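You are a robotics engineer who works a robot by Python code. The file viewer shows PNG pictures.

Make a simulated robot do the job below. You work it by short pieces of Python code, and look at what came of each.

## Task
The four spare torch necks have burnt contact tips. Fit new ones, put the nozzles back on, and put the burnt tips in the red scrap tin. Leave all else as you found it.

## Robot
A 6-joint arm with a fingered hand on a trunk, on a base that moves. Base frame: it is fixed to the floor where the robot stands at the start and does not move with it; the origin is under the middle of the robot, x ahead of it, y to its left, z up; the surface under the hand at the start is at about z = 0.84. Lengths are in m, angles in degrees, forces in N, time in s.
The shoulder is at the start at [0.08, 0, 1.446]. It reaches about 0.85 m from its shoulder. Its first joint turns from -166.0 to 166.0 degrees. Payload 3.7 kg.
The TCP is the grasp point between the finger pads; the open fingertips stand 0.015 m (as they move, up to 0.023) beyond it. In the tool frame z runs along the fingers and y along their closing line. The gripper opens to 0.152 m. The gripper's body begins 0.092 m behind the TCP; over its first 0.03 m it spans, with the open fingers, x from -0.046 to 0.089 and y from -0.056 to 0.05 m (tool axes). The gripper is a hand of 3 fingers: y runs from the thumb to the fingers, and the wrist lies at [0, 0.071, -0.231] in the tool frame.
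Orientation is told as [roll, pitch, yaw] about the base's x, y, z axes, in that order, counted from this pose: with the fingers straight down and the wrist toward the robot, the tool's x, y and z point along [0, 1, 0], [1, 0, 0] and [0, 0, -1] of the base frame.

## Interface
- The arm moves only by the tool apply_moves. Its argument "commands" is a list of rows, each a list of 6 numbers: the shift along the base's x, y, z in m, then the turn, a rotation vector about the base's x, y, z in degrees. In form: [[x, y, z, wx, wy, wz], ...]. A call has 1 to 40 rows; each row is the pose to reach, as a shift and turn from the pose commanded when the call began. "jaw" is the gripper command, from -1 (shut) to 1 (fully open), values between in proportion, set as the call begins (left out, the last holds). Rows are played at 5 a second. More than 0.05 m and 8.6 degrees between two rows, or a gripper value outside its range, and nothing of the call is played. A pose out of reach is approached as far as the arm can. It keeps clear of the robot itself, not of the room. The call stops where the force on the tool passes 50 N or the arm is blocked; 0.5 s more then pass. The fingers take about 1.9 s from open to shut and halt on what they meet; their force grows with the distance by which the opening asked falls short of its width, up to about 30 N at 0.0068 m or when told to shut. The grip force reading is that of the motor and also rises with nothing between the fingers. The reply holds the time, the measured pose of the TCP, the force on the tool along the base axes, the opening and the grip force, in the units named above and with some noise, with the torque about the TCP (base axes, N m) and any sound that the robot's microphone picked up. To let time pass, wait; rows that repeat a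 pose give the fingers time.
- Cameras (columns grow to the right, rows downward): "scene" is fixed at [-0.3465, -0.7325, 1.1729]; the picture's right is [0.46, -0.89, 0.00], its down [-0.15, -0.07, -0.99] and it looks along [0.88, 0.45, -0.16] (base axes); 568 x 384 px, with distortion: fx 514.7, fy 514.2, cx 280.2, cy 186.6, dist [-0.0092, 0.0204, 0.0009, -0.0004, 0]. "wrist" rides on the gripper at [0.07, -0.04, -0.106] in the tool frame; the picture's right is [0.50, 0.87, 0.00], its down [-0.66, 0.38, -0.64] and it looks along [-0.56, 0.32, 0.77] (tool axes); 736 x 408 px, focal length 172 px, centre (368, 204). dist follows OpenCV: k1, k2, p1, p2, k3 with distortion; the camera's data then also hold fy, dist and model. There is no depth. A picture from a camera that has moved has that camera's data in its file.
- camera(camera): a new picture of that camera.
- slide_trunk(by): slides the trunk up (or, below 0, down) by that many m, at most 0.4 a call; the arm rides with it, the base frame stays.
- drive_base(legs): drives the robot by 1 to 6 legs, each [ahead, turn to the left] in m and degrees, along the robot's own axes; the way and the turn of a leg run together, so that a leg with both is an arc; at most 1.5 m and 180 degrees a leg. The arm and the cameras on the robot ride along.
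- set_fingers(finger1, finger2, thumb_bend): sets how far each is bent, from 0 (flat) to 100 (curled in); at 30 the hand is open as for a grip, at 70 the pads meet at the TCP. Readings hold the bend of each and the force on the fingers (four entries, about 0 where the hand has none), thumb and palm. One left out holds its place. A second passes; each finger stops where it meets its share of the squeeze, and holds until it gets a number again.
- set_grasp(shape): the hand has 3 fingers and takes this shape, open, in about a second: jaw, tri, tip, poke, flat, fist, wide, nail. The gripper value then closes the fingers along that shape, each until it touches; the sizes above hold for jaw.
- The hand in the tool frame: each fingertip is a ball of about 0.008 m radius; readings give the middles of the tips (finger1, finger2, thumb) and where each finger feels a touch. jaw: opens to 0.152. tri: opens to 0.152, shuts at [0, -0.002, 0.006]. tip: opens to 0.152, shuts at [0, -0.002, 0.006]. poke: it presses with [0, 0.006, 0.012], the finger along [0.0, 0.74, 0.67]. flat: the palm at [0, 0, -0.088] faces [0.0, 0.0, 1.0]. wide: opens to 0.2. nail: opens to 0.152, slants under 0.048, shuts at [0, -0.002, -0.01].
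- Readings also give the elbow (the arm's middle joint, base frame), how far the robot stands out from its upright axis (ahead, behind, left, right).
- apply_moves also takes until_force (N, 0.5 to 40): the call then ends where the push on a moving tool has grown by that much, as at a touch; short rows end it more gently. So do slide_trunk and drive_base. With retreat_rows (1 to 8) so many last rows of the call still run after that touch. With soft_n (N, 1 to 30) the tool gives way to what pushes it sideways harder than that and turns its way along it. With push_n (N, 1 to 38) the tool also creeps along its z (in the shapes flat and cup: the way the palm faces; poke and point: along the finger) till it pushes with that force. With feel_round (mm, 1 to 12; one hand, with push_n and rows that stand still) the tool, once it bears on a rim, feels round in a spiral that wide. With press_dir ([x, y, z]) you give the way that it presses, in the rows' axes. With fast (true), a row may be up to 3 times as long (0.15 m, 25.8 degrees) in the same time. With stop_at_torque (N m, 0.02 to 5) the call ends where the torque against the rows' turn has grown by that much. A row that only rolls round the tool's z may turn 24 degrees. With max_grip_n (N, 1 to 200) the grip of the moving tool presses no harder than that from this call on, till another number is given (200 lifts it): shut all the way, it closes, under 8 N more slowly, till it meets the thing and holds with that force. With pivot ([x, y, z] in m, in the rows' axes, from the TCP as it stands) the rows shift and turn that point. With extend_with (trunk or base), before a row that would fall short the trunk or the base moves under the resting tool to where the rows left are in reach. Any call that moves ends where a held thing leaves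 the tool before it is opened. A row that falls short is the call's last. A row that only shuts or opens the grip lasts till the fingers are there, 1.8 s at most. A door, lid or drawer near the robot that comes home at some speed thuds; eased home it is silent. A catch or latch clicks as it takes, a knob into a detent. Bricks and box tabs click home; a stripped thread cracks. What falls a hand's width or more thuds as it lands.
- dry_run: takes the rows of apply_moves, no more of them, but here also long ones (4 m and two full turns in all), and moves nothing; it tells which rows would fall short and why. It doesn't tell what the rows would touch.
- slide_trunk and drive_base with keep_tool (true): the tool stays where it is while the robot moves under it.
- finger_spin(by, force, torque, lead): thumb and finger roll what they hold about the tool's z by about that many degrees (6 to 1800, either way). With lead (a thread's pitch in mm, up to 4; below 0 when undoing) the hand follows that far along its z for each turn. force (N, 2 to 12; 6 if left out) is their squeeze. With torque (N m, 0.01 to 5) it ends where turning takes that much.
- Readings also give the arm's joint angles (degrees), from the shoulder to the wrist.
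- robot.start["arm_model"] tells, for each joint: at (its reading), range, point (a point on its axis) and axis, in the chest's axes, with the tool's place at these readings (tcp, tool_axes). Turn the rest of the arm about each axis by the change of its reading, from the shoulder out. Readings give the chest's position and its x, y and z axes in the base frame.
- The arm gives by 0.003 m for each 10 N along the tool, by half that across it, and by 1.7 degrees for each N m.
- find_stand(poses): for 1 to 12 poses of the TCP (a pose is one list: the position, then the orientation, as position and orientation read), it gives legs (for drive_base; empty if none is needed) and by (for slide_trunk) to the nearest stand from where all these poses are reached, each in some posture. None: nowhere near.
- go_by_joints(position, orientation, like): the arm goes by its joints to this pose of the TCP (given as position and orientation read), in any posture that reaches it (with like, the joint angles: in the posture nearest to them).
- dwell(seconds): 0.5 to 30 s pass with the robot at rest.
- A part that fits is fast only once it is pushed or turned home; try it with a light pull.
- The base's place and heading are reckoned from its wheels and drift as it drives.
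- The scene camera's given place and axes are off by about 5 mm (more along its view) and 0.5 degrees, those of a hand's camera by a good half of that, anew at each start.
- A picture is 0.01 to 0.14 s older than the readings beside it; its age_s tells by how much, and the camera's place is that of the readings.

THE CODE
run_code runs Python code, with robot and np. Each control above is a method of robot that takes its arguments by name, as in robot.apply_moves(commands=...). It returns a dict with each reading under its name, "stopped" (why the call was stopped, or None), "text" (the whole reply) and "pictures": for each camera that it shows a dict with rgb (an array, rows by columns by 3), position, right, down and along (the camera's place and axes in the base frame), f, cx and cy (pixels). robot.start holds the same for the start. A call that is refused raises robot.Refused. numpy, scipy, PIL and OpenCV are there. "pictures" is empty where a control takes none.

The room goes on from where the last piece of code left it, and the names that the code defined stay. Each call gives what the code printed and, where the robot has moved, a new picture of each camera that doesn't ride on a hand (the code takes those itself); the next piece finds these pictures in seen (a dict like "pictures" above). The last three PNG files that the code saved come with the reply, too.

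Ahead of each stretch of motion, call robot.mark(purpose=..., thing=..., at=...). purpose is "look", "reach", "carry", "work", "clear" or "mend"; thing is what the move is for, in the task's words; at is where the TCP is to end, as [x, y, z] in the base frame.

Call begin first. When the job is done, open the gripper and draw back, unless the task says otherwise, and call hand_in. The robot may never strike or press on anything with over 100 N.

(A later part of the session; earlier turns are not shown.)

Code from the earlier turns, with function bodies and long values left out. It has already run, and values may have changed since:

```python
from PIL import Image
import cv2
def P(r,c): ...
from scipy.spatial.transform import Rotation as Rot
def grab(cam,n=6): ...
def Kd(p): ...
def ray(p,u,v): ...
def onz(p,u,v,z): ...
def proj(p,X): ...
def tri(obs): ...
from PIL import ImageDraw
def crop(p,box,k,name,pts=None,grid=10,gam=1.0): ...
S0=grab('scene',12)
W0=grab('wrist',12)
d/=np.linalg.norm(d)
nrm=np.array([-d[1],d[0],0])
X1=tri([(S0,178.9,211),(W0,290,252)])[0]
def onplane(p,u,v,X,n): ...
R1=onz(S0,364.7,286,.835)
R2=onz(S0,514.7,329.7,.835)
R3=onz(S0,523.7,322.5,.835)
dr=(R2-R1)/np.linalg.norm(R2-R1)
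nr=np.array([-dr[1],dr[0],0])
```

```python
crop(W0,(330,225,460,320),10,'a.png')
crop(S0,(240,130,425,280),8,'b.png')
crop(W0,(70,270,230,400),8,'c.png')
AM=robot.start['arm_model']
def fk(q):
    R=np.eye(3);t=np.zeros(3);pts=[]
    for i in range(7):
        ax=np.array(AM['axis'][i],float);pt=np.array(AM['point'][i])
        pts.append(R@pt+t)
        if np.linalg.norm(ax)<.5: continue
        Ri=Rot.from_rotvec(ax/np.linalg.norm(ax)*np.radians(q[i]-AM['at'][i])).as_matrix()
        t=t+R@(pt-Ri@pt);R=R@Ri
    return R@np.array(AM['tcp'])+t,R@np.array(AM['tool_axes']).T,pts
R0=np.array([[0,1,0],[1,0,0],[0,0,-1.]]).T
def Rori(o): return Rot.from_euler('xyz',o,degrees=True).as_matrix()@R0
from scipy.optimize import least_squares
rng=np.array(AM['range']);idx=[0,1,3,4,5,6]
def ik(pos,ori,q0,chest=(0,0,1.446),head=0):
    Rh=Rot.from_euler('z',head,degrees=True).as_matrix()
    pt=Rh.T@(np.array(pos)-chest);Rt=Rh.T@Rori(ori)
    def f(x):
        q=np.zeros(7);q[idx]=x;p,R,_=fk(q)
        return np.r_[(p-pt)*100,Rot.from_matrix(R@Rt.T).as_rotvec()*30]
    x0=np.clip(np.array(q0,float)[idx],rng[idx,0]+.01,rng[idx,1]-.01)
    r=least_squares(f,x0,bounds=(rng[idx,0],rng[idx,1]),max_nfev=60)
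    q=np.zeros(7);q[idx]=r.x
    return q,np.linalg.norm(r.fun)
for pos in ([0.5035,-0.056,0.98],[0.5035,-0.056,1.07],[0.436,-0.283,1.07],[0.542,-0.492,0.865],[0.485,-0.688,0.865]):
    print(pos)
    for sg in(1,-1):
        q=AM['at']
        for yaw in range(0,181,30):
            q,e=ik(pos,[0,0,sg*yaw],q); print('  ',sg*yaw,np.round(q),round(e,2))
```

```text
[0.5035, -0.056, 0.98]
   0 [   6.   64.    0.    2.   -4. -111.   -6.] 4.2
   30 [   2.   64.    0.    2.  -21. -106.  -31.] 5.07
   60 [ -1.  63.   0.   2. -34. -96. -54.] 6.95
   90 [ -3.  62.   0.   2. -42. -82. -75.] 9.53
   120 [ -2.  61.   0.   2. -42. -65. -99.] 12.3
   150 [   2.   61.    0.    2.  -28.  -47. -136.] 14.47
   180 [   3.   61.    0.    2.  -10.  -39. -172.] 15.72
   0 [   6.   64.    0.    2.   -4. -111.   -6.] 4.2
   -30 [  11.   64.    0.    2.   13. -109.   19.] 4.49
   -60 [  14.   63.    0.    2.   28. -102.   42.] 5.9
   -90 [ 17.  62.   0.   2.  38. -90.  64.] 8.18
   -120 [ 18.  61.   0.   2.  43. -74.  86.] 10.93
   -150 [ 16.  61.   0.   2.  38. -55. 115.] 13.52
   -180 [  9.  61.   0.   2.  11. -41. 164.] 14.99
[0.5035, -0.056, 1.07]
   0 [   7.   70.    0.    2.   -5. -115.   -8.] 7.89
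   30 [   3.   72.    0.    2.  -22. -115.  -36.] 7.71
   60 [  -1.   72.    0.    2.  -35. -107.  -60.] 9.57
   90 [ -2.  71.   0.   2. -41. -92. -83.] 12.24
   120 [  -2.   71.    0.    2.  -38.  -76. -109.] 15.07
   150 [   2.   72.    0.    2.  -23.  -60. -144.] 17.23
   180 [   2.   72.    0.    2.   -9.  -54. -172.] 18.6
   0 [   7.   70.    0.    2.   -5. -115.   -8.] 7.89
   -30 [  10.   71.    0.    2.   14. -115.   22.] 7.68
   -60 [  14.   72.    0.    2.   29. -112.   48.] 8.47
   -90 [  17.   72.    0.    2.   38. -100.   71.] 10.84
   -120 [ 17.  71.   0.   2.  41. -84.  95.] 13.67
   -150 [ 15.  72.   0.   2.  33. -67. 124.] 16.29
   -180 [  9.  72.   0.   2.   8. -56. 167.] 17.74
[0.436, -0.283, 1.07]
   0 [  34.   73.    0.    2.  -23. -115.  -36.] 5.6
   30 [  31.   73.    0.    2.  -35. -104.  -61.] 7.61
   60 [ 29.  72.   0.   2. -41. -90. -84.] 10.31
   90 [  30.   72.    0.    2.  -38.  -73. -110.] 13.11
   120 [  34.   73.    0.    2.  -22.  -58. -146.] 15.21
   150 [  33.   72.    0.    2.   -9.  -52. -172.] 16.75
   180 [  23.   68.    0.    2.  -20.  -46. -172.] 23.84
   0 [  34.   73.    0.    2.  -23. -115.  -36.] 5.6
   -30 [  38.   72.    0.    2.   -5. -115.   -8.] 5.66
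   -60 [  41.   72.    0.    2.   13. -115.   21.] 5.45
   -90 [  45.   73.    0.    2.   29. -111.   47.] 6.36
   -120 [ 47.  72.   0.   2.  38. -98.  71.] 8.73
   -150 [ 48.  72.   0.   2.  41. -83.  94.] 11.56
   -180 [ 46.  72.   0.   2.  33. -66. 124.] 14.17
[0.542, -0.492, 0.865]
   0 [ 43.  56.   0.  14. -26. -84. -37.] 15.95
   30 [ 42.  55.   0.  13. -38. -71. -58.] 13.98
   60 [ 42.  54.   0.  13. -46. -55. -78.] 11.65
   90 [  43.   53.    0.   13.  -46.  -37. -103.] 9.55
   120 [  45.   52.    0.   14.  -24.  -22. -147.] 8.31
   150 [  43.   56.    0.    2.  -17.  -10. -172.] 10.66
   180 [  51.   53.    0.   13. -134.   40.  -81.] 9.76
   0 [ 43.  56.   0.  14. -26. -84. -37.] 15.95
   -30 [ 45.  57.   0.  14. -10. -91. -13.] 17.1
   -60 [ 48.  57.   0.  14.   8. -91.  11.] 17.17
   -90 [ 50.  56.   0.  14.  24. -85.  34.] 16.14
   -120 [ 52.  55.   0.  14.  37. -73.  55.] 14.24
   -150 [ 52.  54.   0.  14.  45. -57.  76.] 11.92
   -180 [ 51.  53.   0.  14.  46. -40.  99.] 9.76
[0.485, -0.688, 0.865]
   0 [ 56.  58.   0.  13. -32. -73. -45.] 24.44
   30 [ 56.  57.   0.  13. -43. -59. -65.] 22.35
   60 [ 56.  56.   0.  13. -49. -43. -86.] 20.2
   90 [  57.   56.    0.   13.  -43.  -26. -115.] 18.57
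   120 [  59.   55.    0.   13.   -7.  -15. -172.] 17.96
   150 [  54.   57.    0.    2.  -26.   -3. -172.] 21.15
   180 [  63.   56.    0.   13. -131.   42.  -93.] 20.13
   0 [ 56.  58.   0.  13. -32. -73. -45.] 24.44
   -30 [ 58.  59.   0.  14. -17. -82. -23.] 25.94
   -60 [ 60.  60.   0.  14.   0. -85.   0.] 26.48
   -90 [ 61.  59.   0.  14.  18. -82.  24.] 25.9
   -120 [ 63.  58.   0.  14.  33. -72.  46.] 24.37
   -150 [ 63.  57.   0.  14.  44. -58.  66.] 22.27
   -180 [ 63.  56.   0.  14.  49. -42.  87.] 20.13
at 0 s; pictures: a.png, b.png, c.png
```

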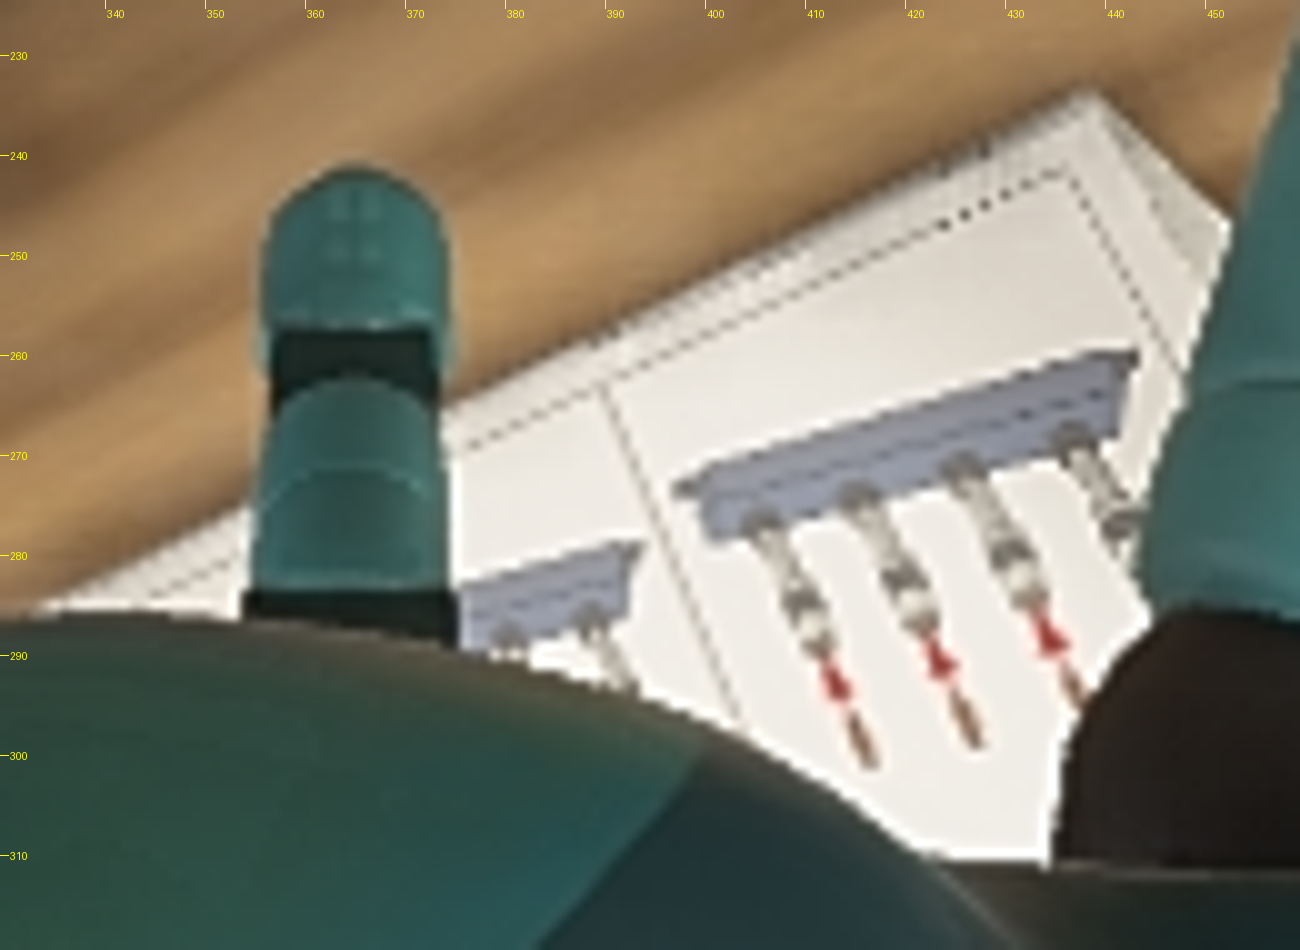

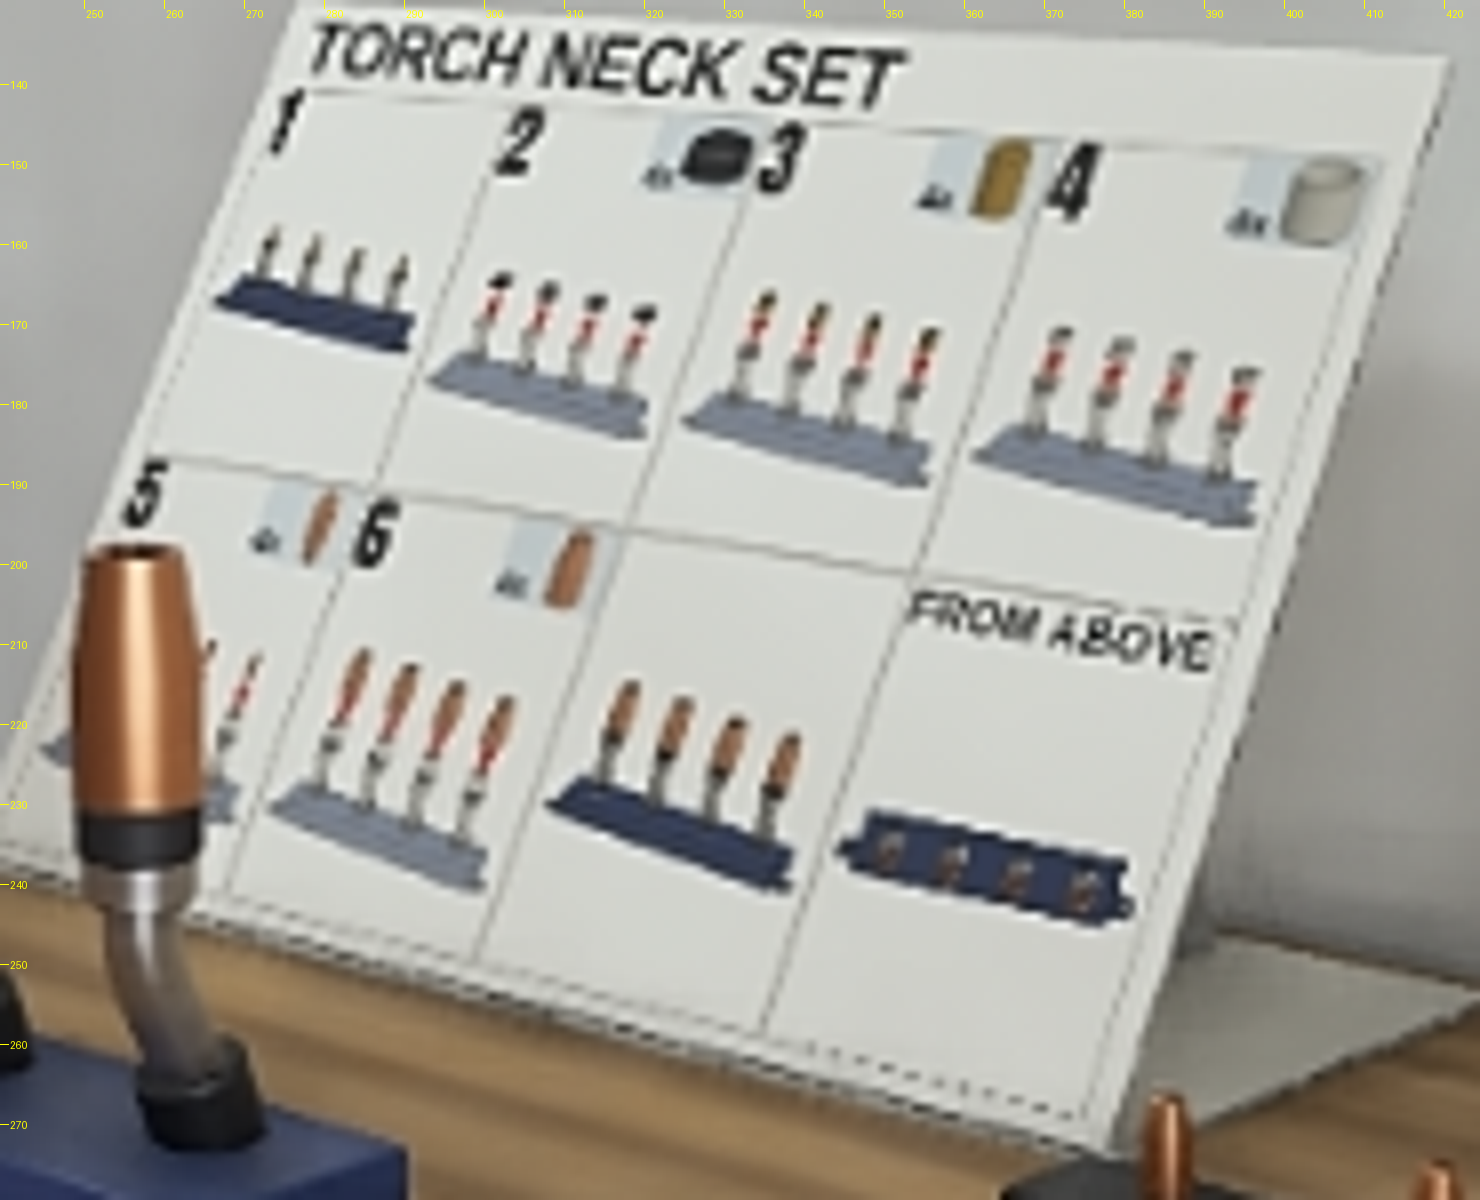

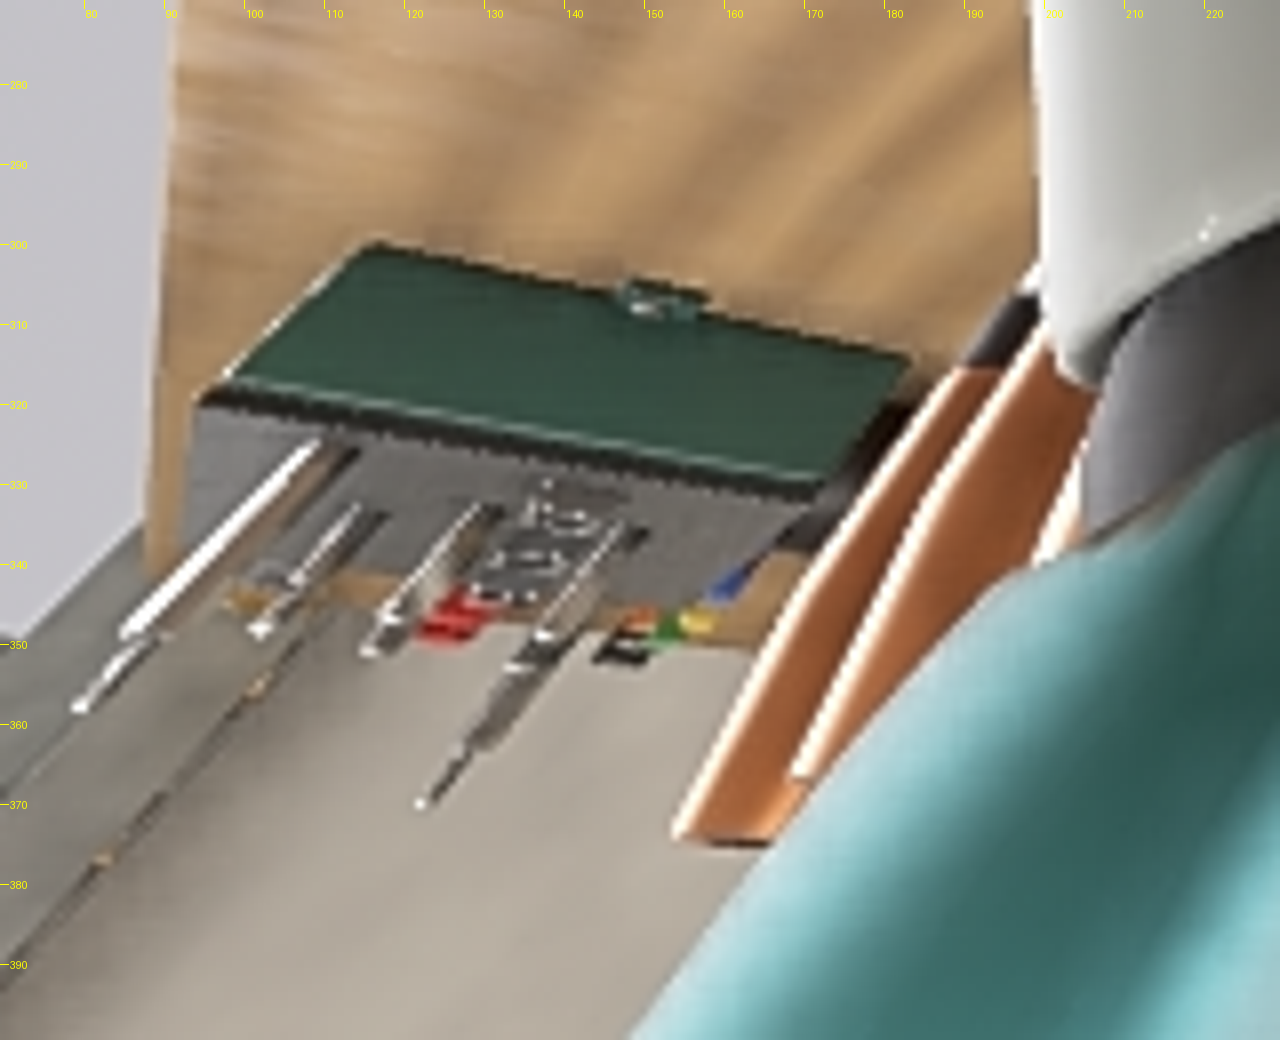

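```python
for n,(u,v) in dict(corner=(68.5,273),edge=(283,384),backl=(222,235),back=(568,283),cardL=(236.5,238.5),cardR=(378,274.5),cardB=(425,254),mat=(545,349)).items():
    X=onz(S0,u,v,.835);print(n,X,'n',X@nrm,'d',X@d)
C=onz(S0,68.5,273,.835)
print('leg',onplane(S0,100,384,C+nrm*0.04,nrm),onplane(S0,120,384,C+nrm*0.09,nrm))
NK=np.array([[0.5035,-0.0555],[0.4812,-0.1314],[0.4589,-0.2069],[0.4364,-0.2831]])
TP=np.array([[0.542,-0.4924],[0.523,-0.5575],[0.504,-0.623],[0.485,-0.688]])
work=[[*NK[0],0.975],[*NK[0],1.07],[*NK[3],0.975],[*NK[3],1.07],[0.34,-0.11,0.87],[0.34,-0.11,1.04],[*TP[0],0.86],[*TP[3],0.86],[*TP[3],0.95],[0.37,-0.43,0.87],[0.37,-0.43,1.07]]
for yaw in (90,120,-150,-170,180,-120):
    print(yaw,robot.find_stand(poses=[p+[0,0,yaw] for p in work]))
```

```text
corner [0.335  0.0909 0.835 ] n 0.2956765222893326 d -0.18189822514982193
edge [ 0.1664 -0.4732  0.835 ] n 0.29342900953365264 d 0.4068007736033207
backl [ 0.7213 -0.0175  0.835 ] n 0.6968618837176784 d -0.1871250741702693
back [ 0.7242 -0.7923  0.835 ] n 0.9186520875183591 d 0.555236363695434
cardL [ 0.7093 -0.0685  0.835 ] n 0.6997753884439725 d -0.13484728871581017
cardR [ 0.6072 -0.4601  0.835 ] n 0.7125398440127683 d 0.2696073935641078
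cardB [ 0.7898 -0.5138  0.835 ] n 0.9028409192410506 d 0.2695299561217367
mat [ 0.4113 -0.7548  0.835 ] n 0.607932445631276 d 0.6077634667934236
leg [0.367  0.0577 0.5879] [0.4177 0.0529 0.5626]
90 {'stopped': None, 'text': 'legs: None\nby: None', 'legs': None, 'by': None, 'pictures': {}}
120 {'stopped': None, 'text': 'legs: None\nby: None', 'legs': None, 'by': None, 'pictures': {}}
-150 {'stopped': None, 'text': 'legs: None\nby: None', 'legs': None, 'by': None, 'pictures': {}}
-170 {'stopped': None, 'text': 'legs: [[0.0, -90.0], [0.45, 0.0], [0.0, 105.0]]\nby: 0.0', 'legs': [[0.0, -90.0], [0.45, 0.0], [0.0, 105.0]], 'by': 0.0, 'pictures': {}}
180 {'stopped': None, 'text': 'legs: None\nby: None', 'legs': None, 'by': None, 'pictures': {}}
-120 {'stopped': None, 'text': 'legs: None\nby: None', 'legs': None, 'by': None, 'pictures': {}}
at 0 s; pictures: scene
```

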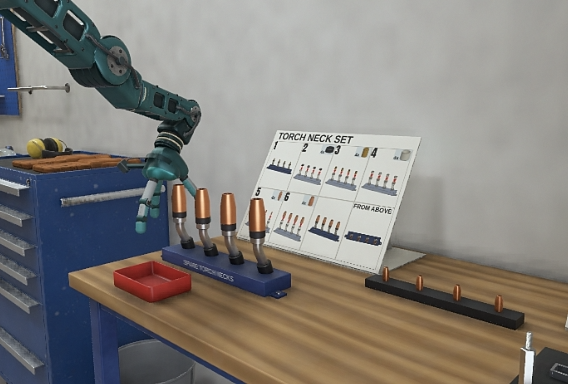

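```python
def nd(n,dd,z): return np.array([n*nrm[0]+dd*d[0],n*nrm[1]+dd*d[1],z])
L1=np.hypot(0.2849,0.1912);L2=np.hypot(0.244,0.1009)
def aik(pos,R,sh):
    # sh: shoulder position; returns dict of margins
    W=np.array(pos)+R@np.array([0,0.071,-0.2305]); v=W-sh; r=np.hypot(v[0],v[1]); D=np.linalg.norm(v)
    if D>L1+L2: return dict(D=D,ok=False,th=0,q7=0,q5=0,el=np.zeros(3),sp=0)
    az=np.arctan2(v[1],v[0]); lp=np.arctan2(v[2],r)
    a1=np.arccos((L1**2+D*D-L2**2)/(2*L1*D)); a2=np.arccos((L2**2+D*D-L1**2)/(2*L2*D))
    up=lp-a1; ph=lp+a2+np.radians(7.65)
    h=np.array([np.cos(az),np.sin(az),0]); f=h*np.cos(ph)+np.array([0,0,np.sin(ph)]); s=np.array([np.sin(az),-np.cos(az),0])
    a=R@np.array([0,-0.6427,0.7661]); th=np.degrees(np.arccos(f@a))
    ax=np.cross(a,f);ax/=np.linalg.norm(ax)
    q5=np.degrees(np.arctan2(np.cross(s,ax)@f,s@ax)); xx=-R[:,0]
    q7=np.degrees(np.arctan2(np.cross(ax,xx)@a,ax@xx))
    return dict(D=D,ok=True,th=th,q5=q5,q7=q7,el=sh+L1*(h*np.cos(up)+np.array([0,0,np.sin(up)])),sp=np.degrees(up)+84.1)
print(aik([0.5379,0.0061,0.923],R0,np.array([0.08,0,1.446])))
PK=nd(0.51,0.29,0)[:2];TIN=nd(0.365,0.01,0)[:2]
W_=dict(n1lo=[*NK[0],0.97],n1hi=[*NK[0],1.055],n4lo=[*NK[3],0.97],n4hi=[*NK[3],1.055],tin=[*TIN,0.875],tinhi=[*nd(0.42,0.1,0)[:2],1.02],pk=[*PK,0.862],pkhi=[*PK,1.04],t1=[*TP[0],0.865],t4=[*TP[3],0.865])
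def show(sh):
  for k,p in W_.items():
    ok=[]
    for y in range(90,220,5):
        m=aik(p,Rori([0,0,y]),sh)
        if m['ok'] and m['D']<0.6 and m['th']<113 and -168<m['q7']<0: ok.append(y)
    m=aik(p,Rori([0,0,np.mean(ok) if ok else 140]),sh)
    print(' ',k,(ok[0],ok[-1]) if ok else None,'D%.3f th%.0f q5 %.0f q7 %.0f sp %.0f'%(m['D'],m['th'],m['q5'],m['q7'],m['sp']),m['el'])
for n_,d_,z_ in[(0.08,0.36,1.34),(0.08,0.36,1.37),(0.10,0.36,1.38),(0.08,0.40,1.37),(0.08,0.32,1.34)]:
    print(n_,d_,z_);show(nd(n_,d_,z_))
```

```text
{'D': np.float64(0.6044242467009411), 'ok': True, 'th': np.float64(114.89314453289923), 'q5': np.float64(0.4681854681263587), 'q7': np.float64(0.703311687663382), 'el': array([0.3654, 0.0033, 1.2556]), 'sp': np.float64(50.3943519464)}
0.08 0.36 1.34
  n1lo (150, 200) D0.575 th74 q5 -25 q7 -140 sp 54 [ 0.2179 -0.1989  1.1664]
  n1hi (140, 195) D0.567 th87 q5 -29 q7 -138 sp 60 [ 0.2304 -0.1856  1.2015]
  n4lo (115, 175) D0.445 th101 q5 -31 q7 -142 sp 29 [ 0.1646 -0.3089  1.0603]
  n4hi (145, 170) D0.415 th110 q5 -25 q7 -158 sp 37 [ 0.2006 -0.3041  1.0895]
  tin (120, 200) D0.476 th91 q5 -35 q7 -125 sp 22 [ 0.0925 -0.2604  1.0361]
  tinhi (160, 180) D0.380 th110 q5 -24 q7 -159 sp 28 [ 0.1459 -0.2821  1.0552]
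  pk (90, 160) D0.463 th87 q5 -32 q7 -130 sp 17 [ 0.1112 -0.3666  1.0251]
  pkhi (140, 150) D0.381 th112 q5 -22 q7 -162 sp 31 [ 0.1817 -0.3755  1.0663]
  t1 (110, 155) D0.578 th63 q5 -27 q7 -134 sp 44 [ 0.2334 -0.4038  1.1172]
  t4 (110, 135) D0.592 th54 q5 -22 q7 -144 sp 48 [ 0.2189 -0.5024  1.1397]
0.08 0.36 1.37
  n1lo (160, 200) D0.579 th68 q5 -23 q7 -143 sp 52 [ 0.2147 -0.2042  1.1872]
  n1hi (145, 195) D0.568 th83 q5 -27 q7 -139 sp 58 [ 0.2255 -0.1905  1.2168]
  n4lo (110, 175) D0.457 th97 q5 -32 q7 -137 sp 27 [ 0.1545 -0.3112  1.0832]
  n4hi (135, 170) D0.424 th107 q5 -28 q7 -152 sp 34 [ 0.1866 -0.3055  1.1073]
  tin (110, 200) D0.496 th89 q5 -37 q7 -117 sp 22 [ 0.0914 -0.2601  1.0658]
  tinhi (145, 185) D0.392 th106 q5 -27 q7 -153 sp 25 [ 0.1307 -0.2872  1.0752]
  pk (90, 160) D0.480 th82 q5 -32 q7 -127 sp 16 [ 0.1055 -0.3667  1.0527]
  pkhi (120, 155) D0.393 th108 q5 -27 q7 -155 sp 28 [ 0.1666 -0.3712  1.0854]
  t1 (125, 155) D0.587 th54 q5 -24 q7 -140 sp 43 [ 0.2313 -0.4074  1.1454]
  t4 (135, 140) D0.599 th42 q5 -11 q7 -163 sp 49 [ 0.2151 -0.5107  1.1709]
0.1 0.36 1.38
  n1lo (150, 200) D0.574 th71 q5 -27 q7 -137 sp 49 [ 0.2208 -0.206   1.1845]
  n1hi (135, 200) D0.560 th86 q5 -29 q7 -136 sp 55 [ 0.2322 -0.1932  1.2112]
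  n4lo (110, 175) D0.446 th98 q5 -33 q7 -136 sp 24 [ 0.1566 -0.3173  1.0831]
  n4hi (135, 175) D0.408 th107 q5 -27 q7 -153 sp 31 [ 0.1889 -0.3115  1.1045]
  tin (110, 205) D0.491 th88 q5 -36 q7 -117 sp 19 [ 0.0969 -0.2707  1.0692]
  tinhi (145, 185) D0.381 th106 q5 -28 q7 -151 sp 22 [ 0.1333 -0.2945  1.0765]
  pk (90, 160) D0.471 th82 q5 -33 q7 -126 sp 13 [ 0.1051 -0.3708  1.0554]
  pkhi (125, 155) D0.375 th108 q5 -25 q7 -156 sp 24 [ 0.1666 -0.3751  1.0834]
  t1 (110, 155) D0.579 th59 q5 -29 q7 -132 sp 39 [ 0.2358 -0.4057  1.1386]
  t4 (110, 135) D0.592 th49 q5 -24 q7 -142 sp 44 [ 0.2237 -0.5026  1.16  ]
0.08 0.4 1.37
  n1lo (200, 200) D0.599 th53 q5 -12 q7 -162 sp 60 [ 0.2206 -0.229   1.2278]
  n1hi (170, 200) D0.588 th71 q5 -21 q7 -148 sp 63 [ 0.2221 -0.2164  1.2481]
  n4lo (110, 180) D0.477 th96 q5 -33 q7 -134 sp 31 [ 0.1535 -0.3312  1.0942]
  n4hi (130, 175) D0.447 th105 q5 -30 q7 -148 sp 37 [ 0.1821 -0.3232  1.1188]
  tin (90, 205) D0.534 th91 q5 -39 q7 -106 sp 30 [ 0.1032 -0.2633  1.0911]
  tinhi (140, 185) D0.421 th105 q5 -30 q7 -147 sp 29 [ 0.1299 -0.3031  1.0882]
  pk (90, 165) D0.489 th83 q5 -33 q7 -124 sp 18 [ 0.1036 -0.3922  1.0571]
  pkhi (125, 160) D0.401 th107 q5 -26 q7 -154 sp 29 [ 0.1598 -0.3925  1.0888]
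  t1 (135, 160) D0.589 th51 q5 -22 q7 -144 sp 44 [ 0.2245 -0.4304  1.1485]
  t4 (120, 140) D0.594 th48 q5 -21 q7 -146 sp 46 [ 0.2083 -0.5232  1.1597]
0.08 0.32 1.34
  n1lo (125, 195) D0.558 th84 q5 -31 q7 -131 sp 49 [ 0.2216 -0.1737  1.1449]
  n1hi (115, 190) D0.551 th97 q5 -35 q7 -130 sp 57 [ 0.239  -0.1589  1.1828]
  n4lo (115, 170) D0.427 th102 q5 -30 q7 -144 sp 27 [ 0.1675 -0.2883  1.0516]
  n4hi (155, 165) D0.394 th112 q5 -21 q7 -164 sp 35 [ 0.2065 -0.2889  1.0801]
  tin (120, 195) D0.449 th94 q5 -35 q7 -127 sp 17 [ 0.0882 -0.2454  1.0234]
  tinhi (165, 175) D0.354 th112 q5 -21 q7 -163 sp 25 [ 0.15   -0.2641  1.0456]
  pk (90, 155) D0.457 th87 q5 -31 q7 -133 sp 16 [ 0.1154 -0.3407  1.0223]
  pkhi (135, 145) D0.376 th112 q5 -22 q7 -163 sp 31 [ 0.189  -0.3557  1.0645]
  t1 (105, 150) D0.578 th64 q5 -28 q7 -133 sp 43 [ 0.2411 -0.3825  1.1164]
  t4 (125, 135) D0.598 th47 q5 -14 q7 -158 sp 51 [ 0.2255 -0.4901  1.1537]
at 0 s; pictures: none, as the robot has not moved
```

```python
from scipy.interpolate import PchipInterpolator
class St: pass
st=St(); st.pos=np.array(robot.start['position']); st.R=Rori(robot.start['orientation']); st.last=robot.start
def yawof(R): return Rot.from_matrix(R@R0.T).as_euler('xyz',degrees=True)[2]%360
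def brief(r):
    ks=['time','position','orientation','contact_force','ft_torque','finger_gap','finger_force','finger forces','fingertips','joint angles','chest position']
    print('stopped:',r['stopped'],'|',' '.join(f"{k}={r.get(k)}" for k in ks))
def rows_for(poses):
    return [[*(np.array(p)-st.pos),*Rot.from_matrix(R@st.R.T).as_rotvec(degrees=True)] for p,R in poses]
def path(wps,step=0.04,ang=7.5,y0=None,ease=True):
    # wps: list of [x,y,z,yaw]; smooth monotone curve from the commanded pose, eased at both ends
    y0=yawof(st.R) if y0 is None else y0
    A=np.array([[*st.pos,y0]]+[list(w) for w in wps],float)
    seg=np.maximum(np.linalg.norm(np.diff(A[:,:3],axis=0),axis=1)/step,np.abs(np.diff(A[:,3]))/ang)+1e-6
    t=np.r_[0,np.cumsum(seg)]; f=PchipInterpolator(t,A)
    tt=np.linspace(0,t[-1],400); B=f(tt)
    c=np.r_[0,np.cumsum(np.maximum(np.linalg.norm(np.diff(B[:,:3],axis=0),axis=1)/step,np.abs(np.diff(B[:,3]))/ang))]
    n=int(np.ceil(c[-1]-1e-6))
    if ease and n>=2:
        n+=1; w=np.ones(n); w[0]=.55; w[-1]=.45
    else: n=max(n,1); w=np.ones(n)
    u=np.cumsum(w)/w.sum()*c[-1]
    Q=f(np.interp(u,c,tt)); Q[-1]=A[-1]
    return [(q[:3],Rori([0,0,q[3]])) for q in Q]
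def play(poses,quiet=False,**kw):
    r=robot.apply_moves(commands=[[float(x) for x in row] for row in rows_for(poses)],**kw); st.last=r
    if r['stopped'] is None and not any(k in kw for k in('push_n','soft_n')): st.pos=np.array(poses[-1][0]);st.R=poses[-1][1]
    else: st.pos=np.array(r['position']); st.R=Rori(r['orientation'])
    if not quiet: brief(r)
    return r
def dry(poses): print(robot.dry_run(commands=[[float(x) for x in row] for row in rows_for(poses)])['text'])
def J(g): return g/0.152*2-1
def check(poses,sh):
    for p,R in poses:
        m=aik(p,R,sh); print(np.round(p,3),round(yawof(R)),'D%.3f th%.0f q5 %.0f q7 %.0f'%(m['D'],m['th'],m['q5'],m['q7']),np.round(m['el'],2))
pp=path([[0.540,0.035,0.923,40],[0.535,0.045,0.96,80],[0.50,0.03,1.04,120],[0.465,-0.01,1.07,150]],y0=0)
check(pp,np.array([0.08,0,1.446])); dry(pp)
```

```text
[0.538 0.01  0.923] 4 D0.605 th114 q5 -2 q7 -3 [0.37 0.01 1.26]
[0.539 0.017 0.923] 12 D0.605 th114 q5 -6 q7 -9 [0.37 0.02 1.26]
[0.54  0.023 0.923] 19 D0.604 th114 q5 -10 q7 -15 [0.36 0.02 1.25]
[0.54  0.028 0.923] 27 D0.603 th114 q5 -14 q7 -22 [0.36 0.03 1.25]
[0.54  0.032 0.923] 34 D0.600 th114 q5 -18 q7 -28 [0.35 0.04 1.24]
[0.54  0.036 0.923] 42 D0.596 th114 q5 -22 q7 -36 [0.34 0.04 1.23]
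[0.54  0.038 0.926] 49 D0.590 th114 q5 -26 q7 -43 [0.33 0.05 1.22]
[0.539 0.041 0.932] 57 D0.582 th115 q5 -30 q7 -51 [0.32 0.05 1.21]
[0.538 0.043 0.94 ] 64 D0.571 th115 q5 -34 q7 -60 [0.31 0.05 1.2 ]
[0.537 0.044 0.949] 72 D0.559 th114 q5 -37 q7 -68 [0.3  0.05 1.19]
[0.535 0.045 0.959] 79 D0.546 th113 q5 -39 q7 -77 [0.29 0.05 1.18]
[0.532 0.044 0.97 ] 87 D0.531 th112 q5 -41 q7 -86 [0.28 0.05 1.17]
[0.527 0.043 0.986] 94 D0.511 th111 q5 -43 q7 -95 [0.27 0.05 1.17]
[0.52  0.04  1.004] 102 D0.488 th110 q5 -43 q7 -104 [0.26 0.05 1.16]
[0.512 0.036 1.021] 109 D0.464 th109 q5 -43 q7 -113 [0.25 0.04 1.15]
[0.503 0.032 1.035] 117 D0.442 th108 q5 -41 q7 -122 [0.24 0.04 1.15]
[0.496 0.027 1.045] 124 D0.421 th107 q5 -39 q7 -130 [0.23 0.04 1.14]
[0.487 0.019 1.054] 132 D0.401 th106 q5 -35 q7 -138 [0.23 0.03 1.14]
[0.479 0.008 1.062] 139 D0.382 th104 q5 -30 q7 -146 [0.22 0.02 1.13]
[ 0.469 -0.004  1.068] 147 D0.363 th103 q5 -25 q7 -154 [0.21 0.01 1.13]
[ 0.465 -0.01   1.07 ] 150 D0.356 th103 q5 -22 q7 -157 [0.21 0.01 1.13]
every row is in reach
fingertips at the last pose, as now bent (base frame): [[0.392, -0.054, 1.064], [0.465, 0.073, 1.064], [0.538, -0.054, 1.064]]
at 0 s; pictures: scene
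```

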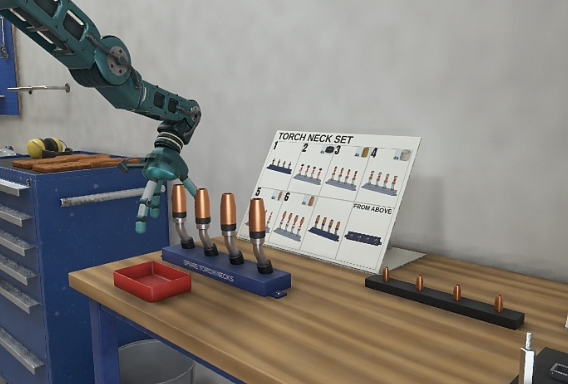

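```python
robot.mark(purpose='reach',thing='nozzle of the first torch neck',at=[0.47,-0.015,1.07])
r=robot.set_grasp(shape='tip'); brief(r)
pp=path([[0.540,0.035,0.923,40],[0.535,0.045,0.96,80],[0.50,0.03,1.04,120],[0.47,-0.015,1.07,150]],y0=0)
r=play(pp,jaw=J(0.056)); print(r['text'])
W1=grab('wrist',6); crop(W1,(0,0,736,408),2,'w.png',grid=50)
```

```text
stopped: None | time=0.9 position=[0.5379, 0.0061, 0.923] orientation=[0.0, 0.0, 0.0] contact_force=[0.4, -0.2, 0.2] ft_torque=[-0.02, -0.01, 0.02] finger_gap=0.1519 finger_force=0.0 finger forces=[0.0, 0.1, 0.0, 0.0, 0.0, 0.0] fingertips=[[0.073, 0.0423, 0.0056], [-0.073, 0.0418, 0.0065], [-0.0002, -0.0833, 0.0058]] joint angles=[-0.5, 50.3, 0.0, 24.9, 0.3, -115.2, 0.5] chest position=[0.0005, 0.0002, 1.4462]
stopped: None | time=5.6 position=[0.4693, -0.0192, 1.0698] orientation=[-0.2, 0.2, 149.8] contact_force=[-0.4, 1.9, -0.6] ft_torque=[0.01, 0.03, -0.04] finger_gap=0.056 finger_force=0.1 finger forces=[0.0, 0.0, 0.1, 0.1, 0.1, 0.1] fingertips=[[0.0311, 0.0176, 0.0059], [-0.0308, 0.0177, 0.0057], [-0.0002, -0.0357, 0.0058]] joint angles=[-3.0, 16.0, 0.0, 122.7, -21.1, -102.5, -158.1] chest position=[0.0006, 0.0002, 1.4462]
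time: 5.6
position: [0.4693, -0.0192, 1.0698]
orientation: [-0.2, 0.2, 149.8]
contact_force: [-0.4, 1.9, -0.6]
ft_torque: [0.01, 0.03, -0.04]
finger_gap: 0.056
finger_force: 0.1
shape: tip
bend: [55.0, 55.0, 55.0]
finger forces: [0.0, 0.0, 0.1, 0.1, 0.1, 0.1]
fingertips: [[0.0311, 0.0176, 0.0059], [-0.0308, 0.0177, 0.0057], [-0.0002, -0.0357, 0.0058]]
joint angles: [-3.0, 16.0, 0.0, 122.7, -21.1, -102.5, -158.1]
elbow: [0.2066, 0.0069, 1.1242]
joints allow a turn about the tool's z of: [30.0, -10.0]
trunk travel left (down, up): [-0.806, 0.034]
robot x, y, heading: [-0.0016, -0.0024, -0.1]
stands out: [0.54, 0.268, 0.304, 0.304]
chest position: [0.0006, 0.0002, 1.4462]
chest axes: [[1.0, 0.0, -0.0002], [0.0, 1.0, 0.0], [0.0002, 0.0, 1.0]]
at 6 s; pictures: scene, w.png
```

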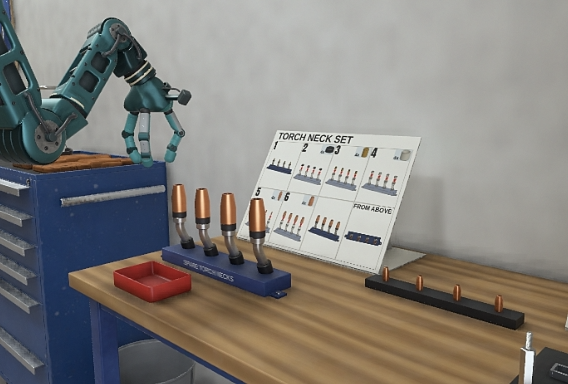

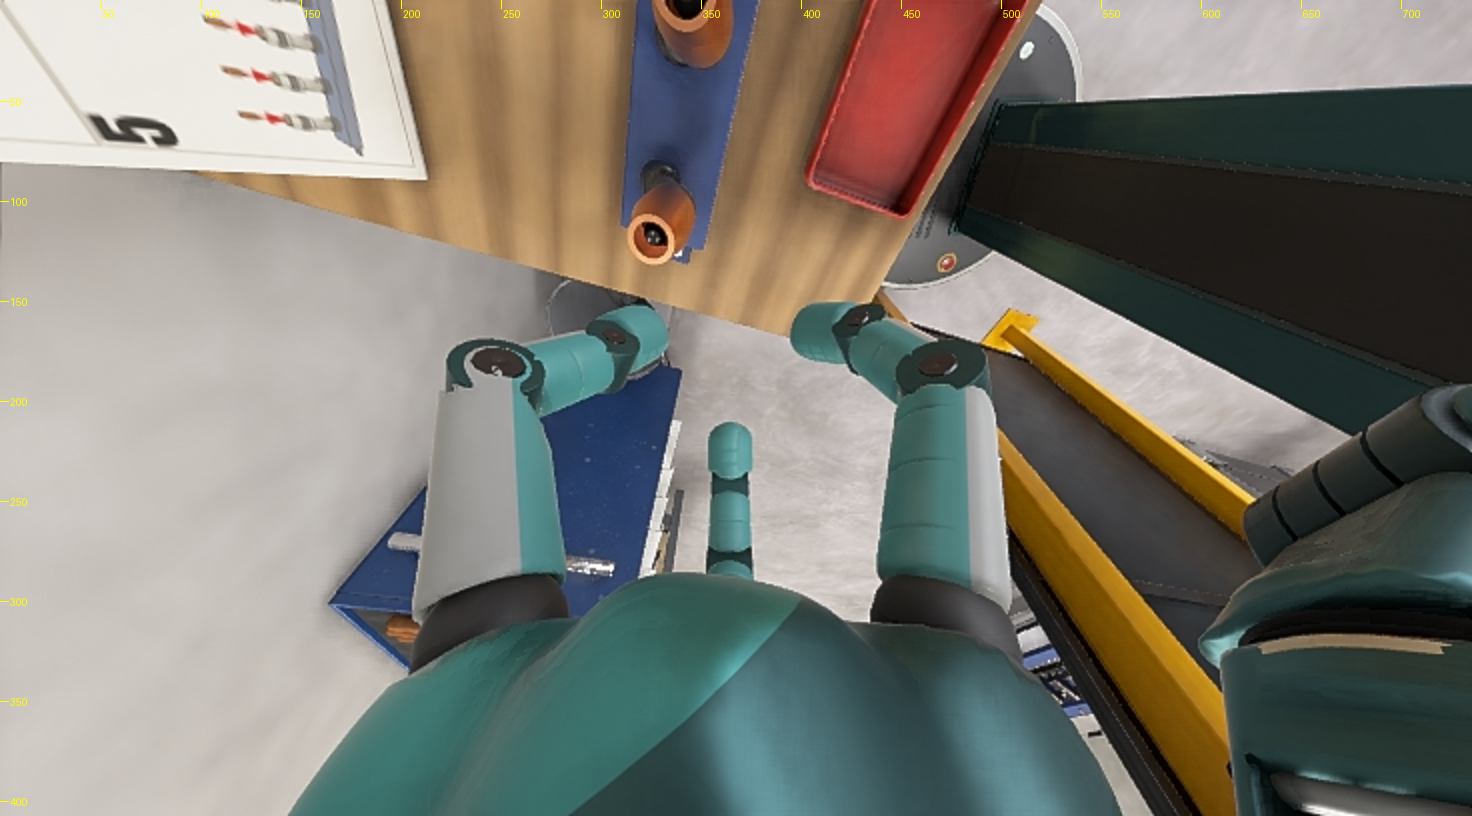

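```python
print(W1['position'],W1['along'])
for z in(0.15,0.25,0.35):
    Pp=np.array([onz(W1,u,v,z)[:2] for u,v in[(520,3),(535,20),(541,45),(445,143),(465,143.5),(485,135),(496,127)]])
    f=least_squares(lambda x:np.linalg.norm(Pp-x[:2],axis=1)-x[2],[0,0,.3]);print(z,f.x,f.fun)
    print('col',onz(W1,497,51,z),onz(W1,477,115,z))
print('foot',onz(W1,505,165,0))
S1=grab('scene',6)
crop(W1,(290,0,390,140),9,'a.png')
tips=np.array(r['fingertips']);Rm=Rori(r['orientation'])
TCPn=W1['position']-Rm@np.array([0.07,-0.04,-0.106]);print(TCPn)
crop(S1,(100,60,210,190),8,'b.png',pts=proj(S1,TCPn+tips@Rm.T))
```

```text
[ 0.4692 -0.1005  1.1762] [ 0.0078  0.6441 -0.7649]
0.15 [-0.0359  0.0073  0.2859] [ 0.0001 -0.0012  0.0019 -0.0023  0.0046  0.0005 -0.0037]
col [-0.0986 -0.1252  0.15  ] [-0.114   0.1339  0.15  ]
0.25 [ 0.0133 -0.0032  0.258 ] [ 0.0001 -0.001   0.0017 -0.0021  0.0042  0.0005 -0.0033]
col [-0.0433 -0.1228  0.25  ] [-0.0572  0.1111  0.25  ]
0.35 [ 0.0625 -0.0137  0.2302] [ 0.0001 -0.0009  0.0015 -0.0019  0.0037  0.0004 -0.003 ]
col [ 0.0121 -0.1204  0.35  ] [-0.0003  0.0883  0.35  ]
foot [-0.5442  0.5097  0.    ]
[ 0.4703 -0.0197  1.0703]
at 6 s; pictures: a.png, b.png
```

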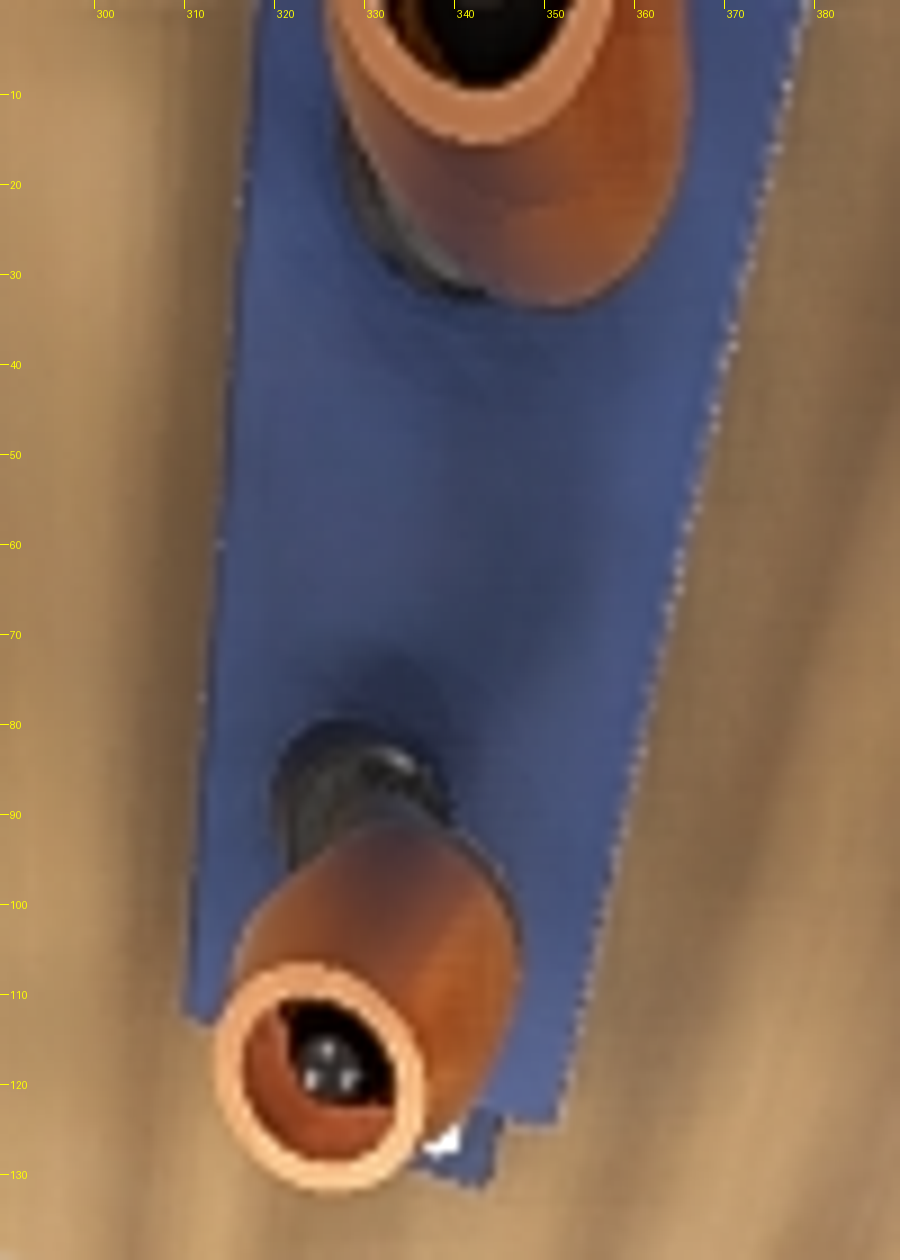

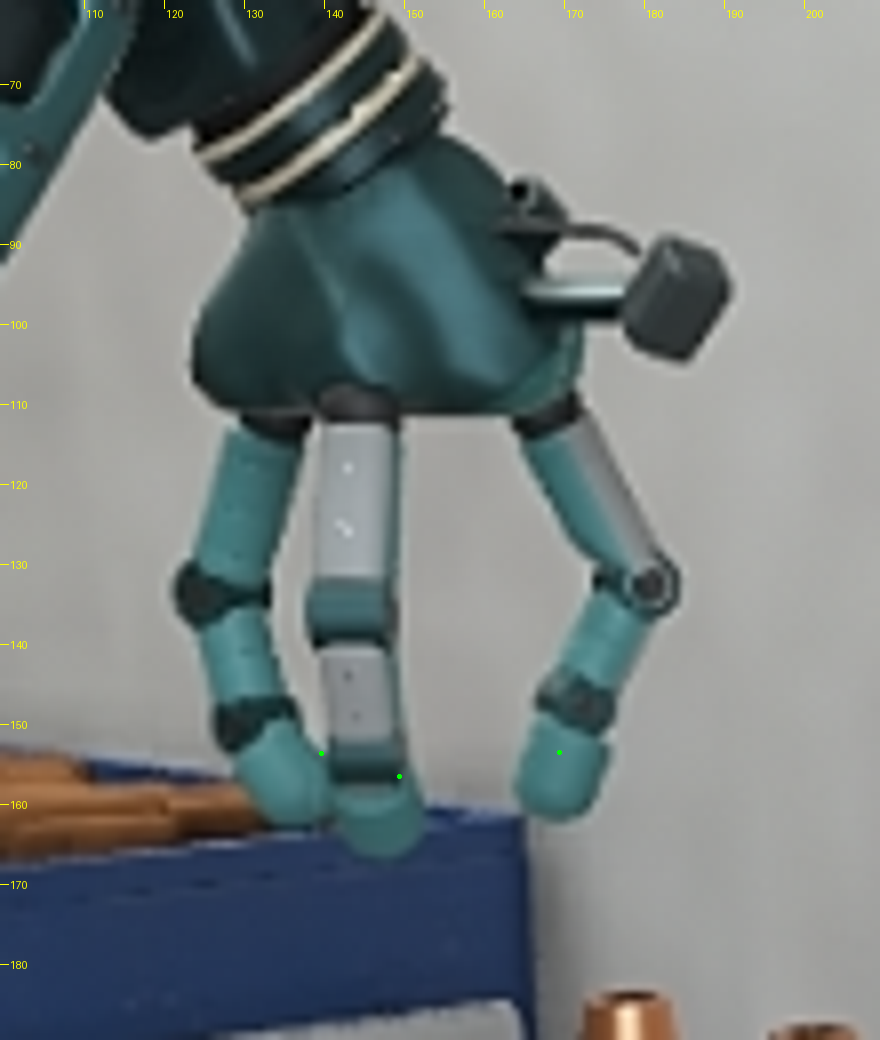

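```python
crop(W1,(390,0,520,120),8,'a.png');crop(W0,(85,65,230,225),7,'b.png')
print('blk near',tri([(W0,320.3,154.5),(W1,351.5,124.5)]))
print('blk far',tri([(W0,366,193),(W1,310,112.5)]))
print('bolt',tri([(W0,346.2,152.5),(W1,338,126)]))
print('card corner',tri([(W0,438.5,233.7),(W1,212.5,89.5)]), onz(S0,236.5,238.5,.84))
print('noz top',tri([(S0,178,184.2),(W1,325.2,119.2)]))
for z in(1.0,1.005,1.01): print(onz(W1,325.2,119.2,z),np.linalg.norm(onz(W1,313.5,117,z)-onz(W1,336.9,121,z)))
```

```text
blk near (array([ 0.4969, -0.0148,  0.864 ]), [array([2.3, 1.6]), array([1.6, 0.2])])
blk far (array([ 0.5626, -0.0343,  0.8633]), [array([2.8, 1.7]), array([ 2.5, -0.3])])
bolt (array([ 0.5219, -0.0077,  0.8464]), [array([3.1, 2.2]), array([2.3, 0.1])])
card corner (array([ 0.7249, -0.065 ,  0.8359]), [array([2.5, 1.3]), array([ 2.6, -1.3])]) [ 0.6937 -0.0783  0.84  ]
noz top (array([ 0.5092, -0.0548,  0.9998]), [array([1.4, 0. ]), array([2.3, 2.7])])
[ 0.511  -0.0572  1.    ] 0.02190383502798019
[ 0.5098 -0.0584  1.005 ] 0.021282273307549386
[ 0.5086 -0.0597  1.01  ] 0.020660711587118578
at 6 s; pictures: a.png, b.png
```

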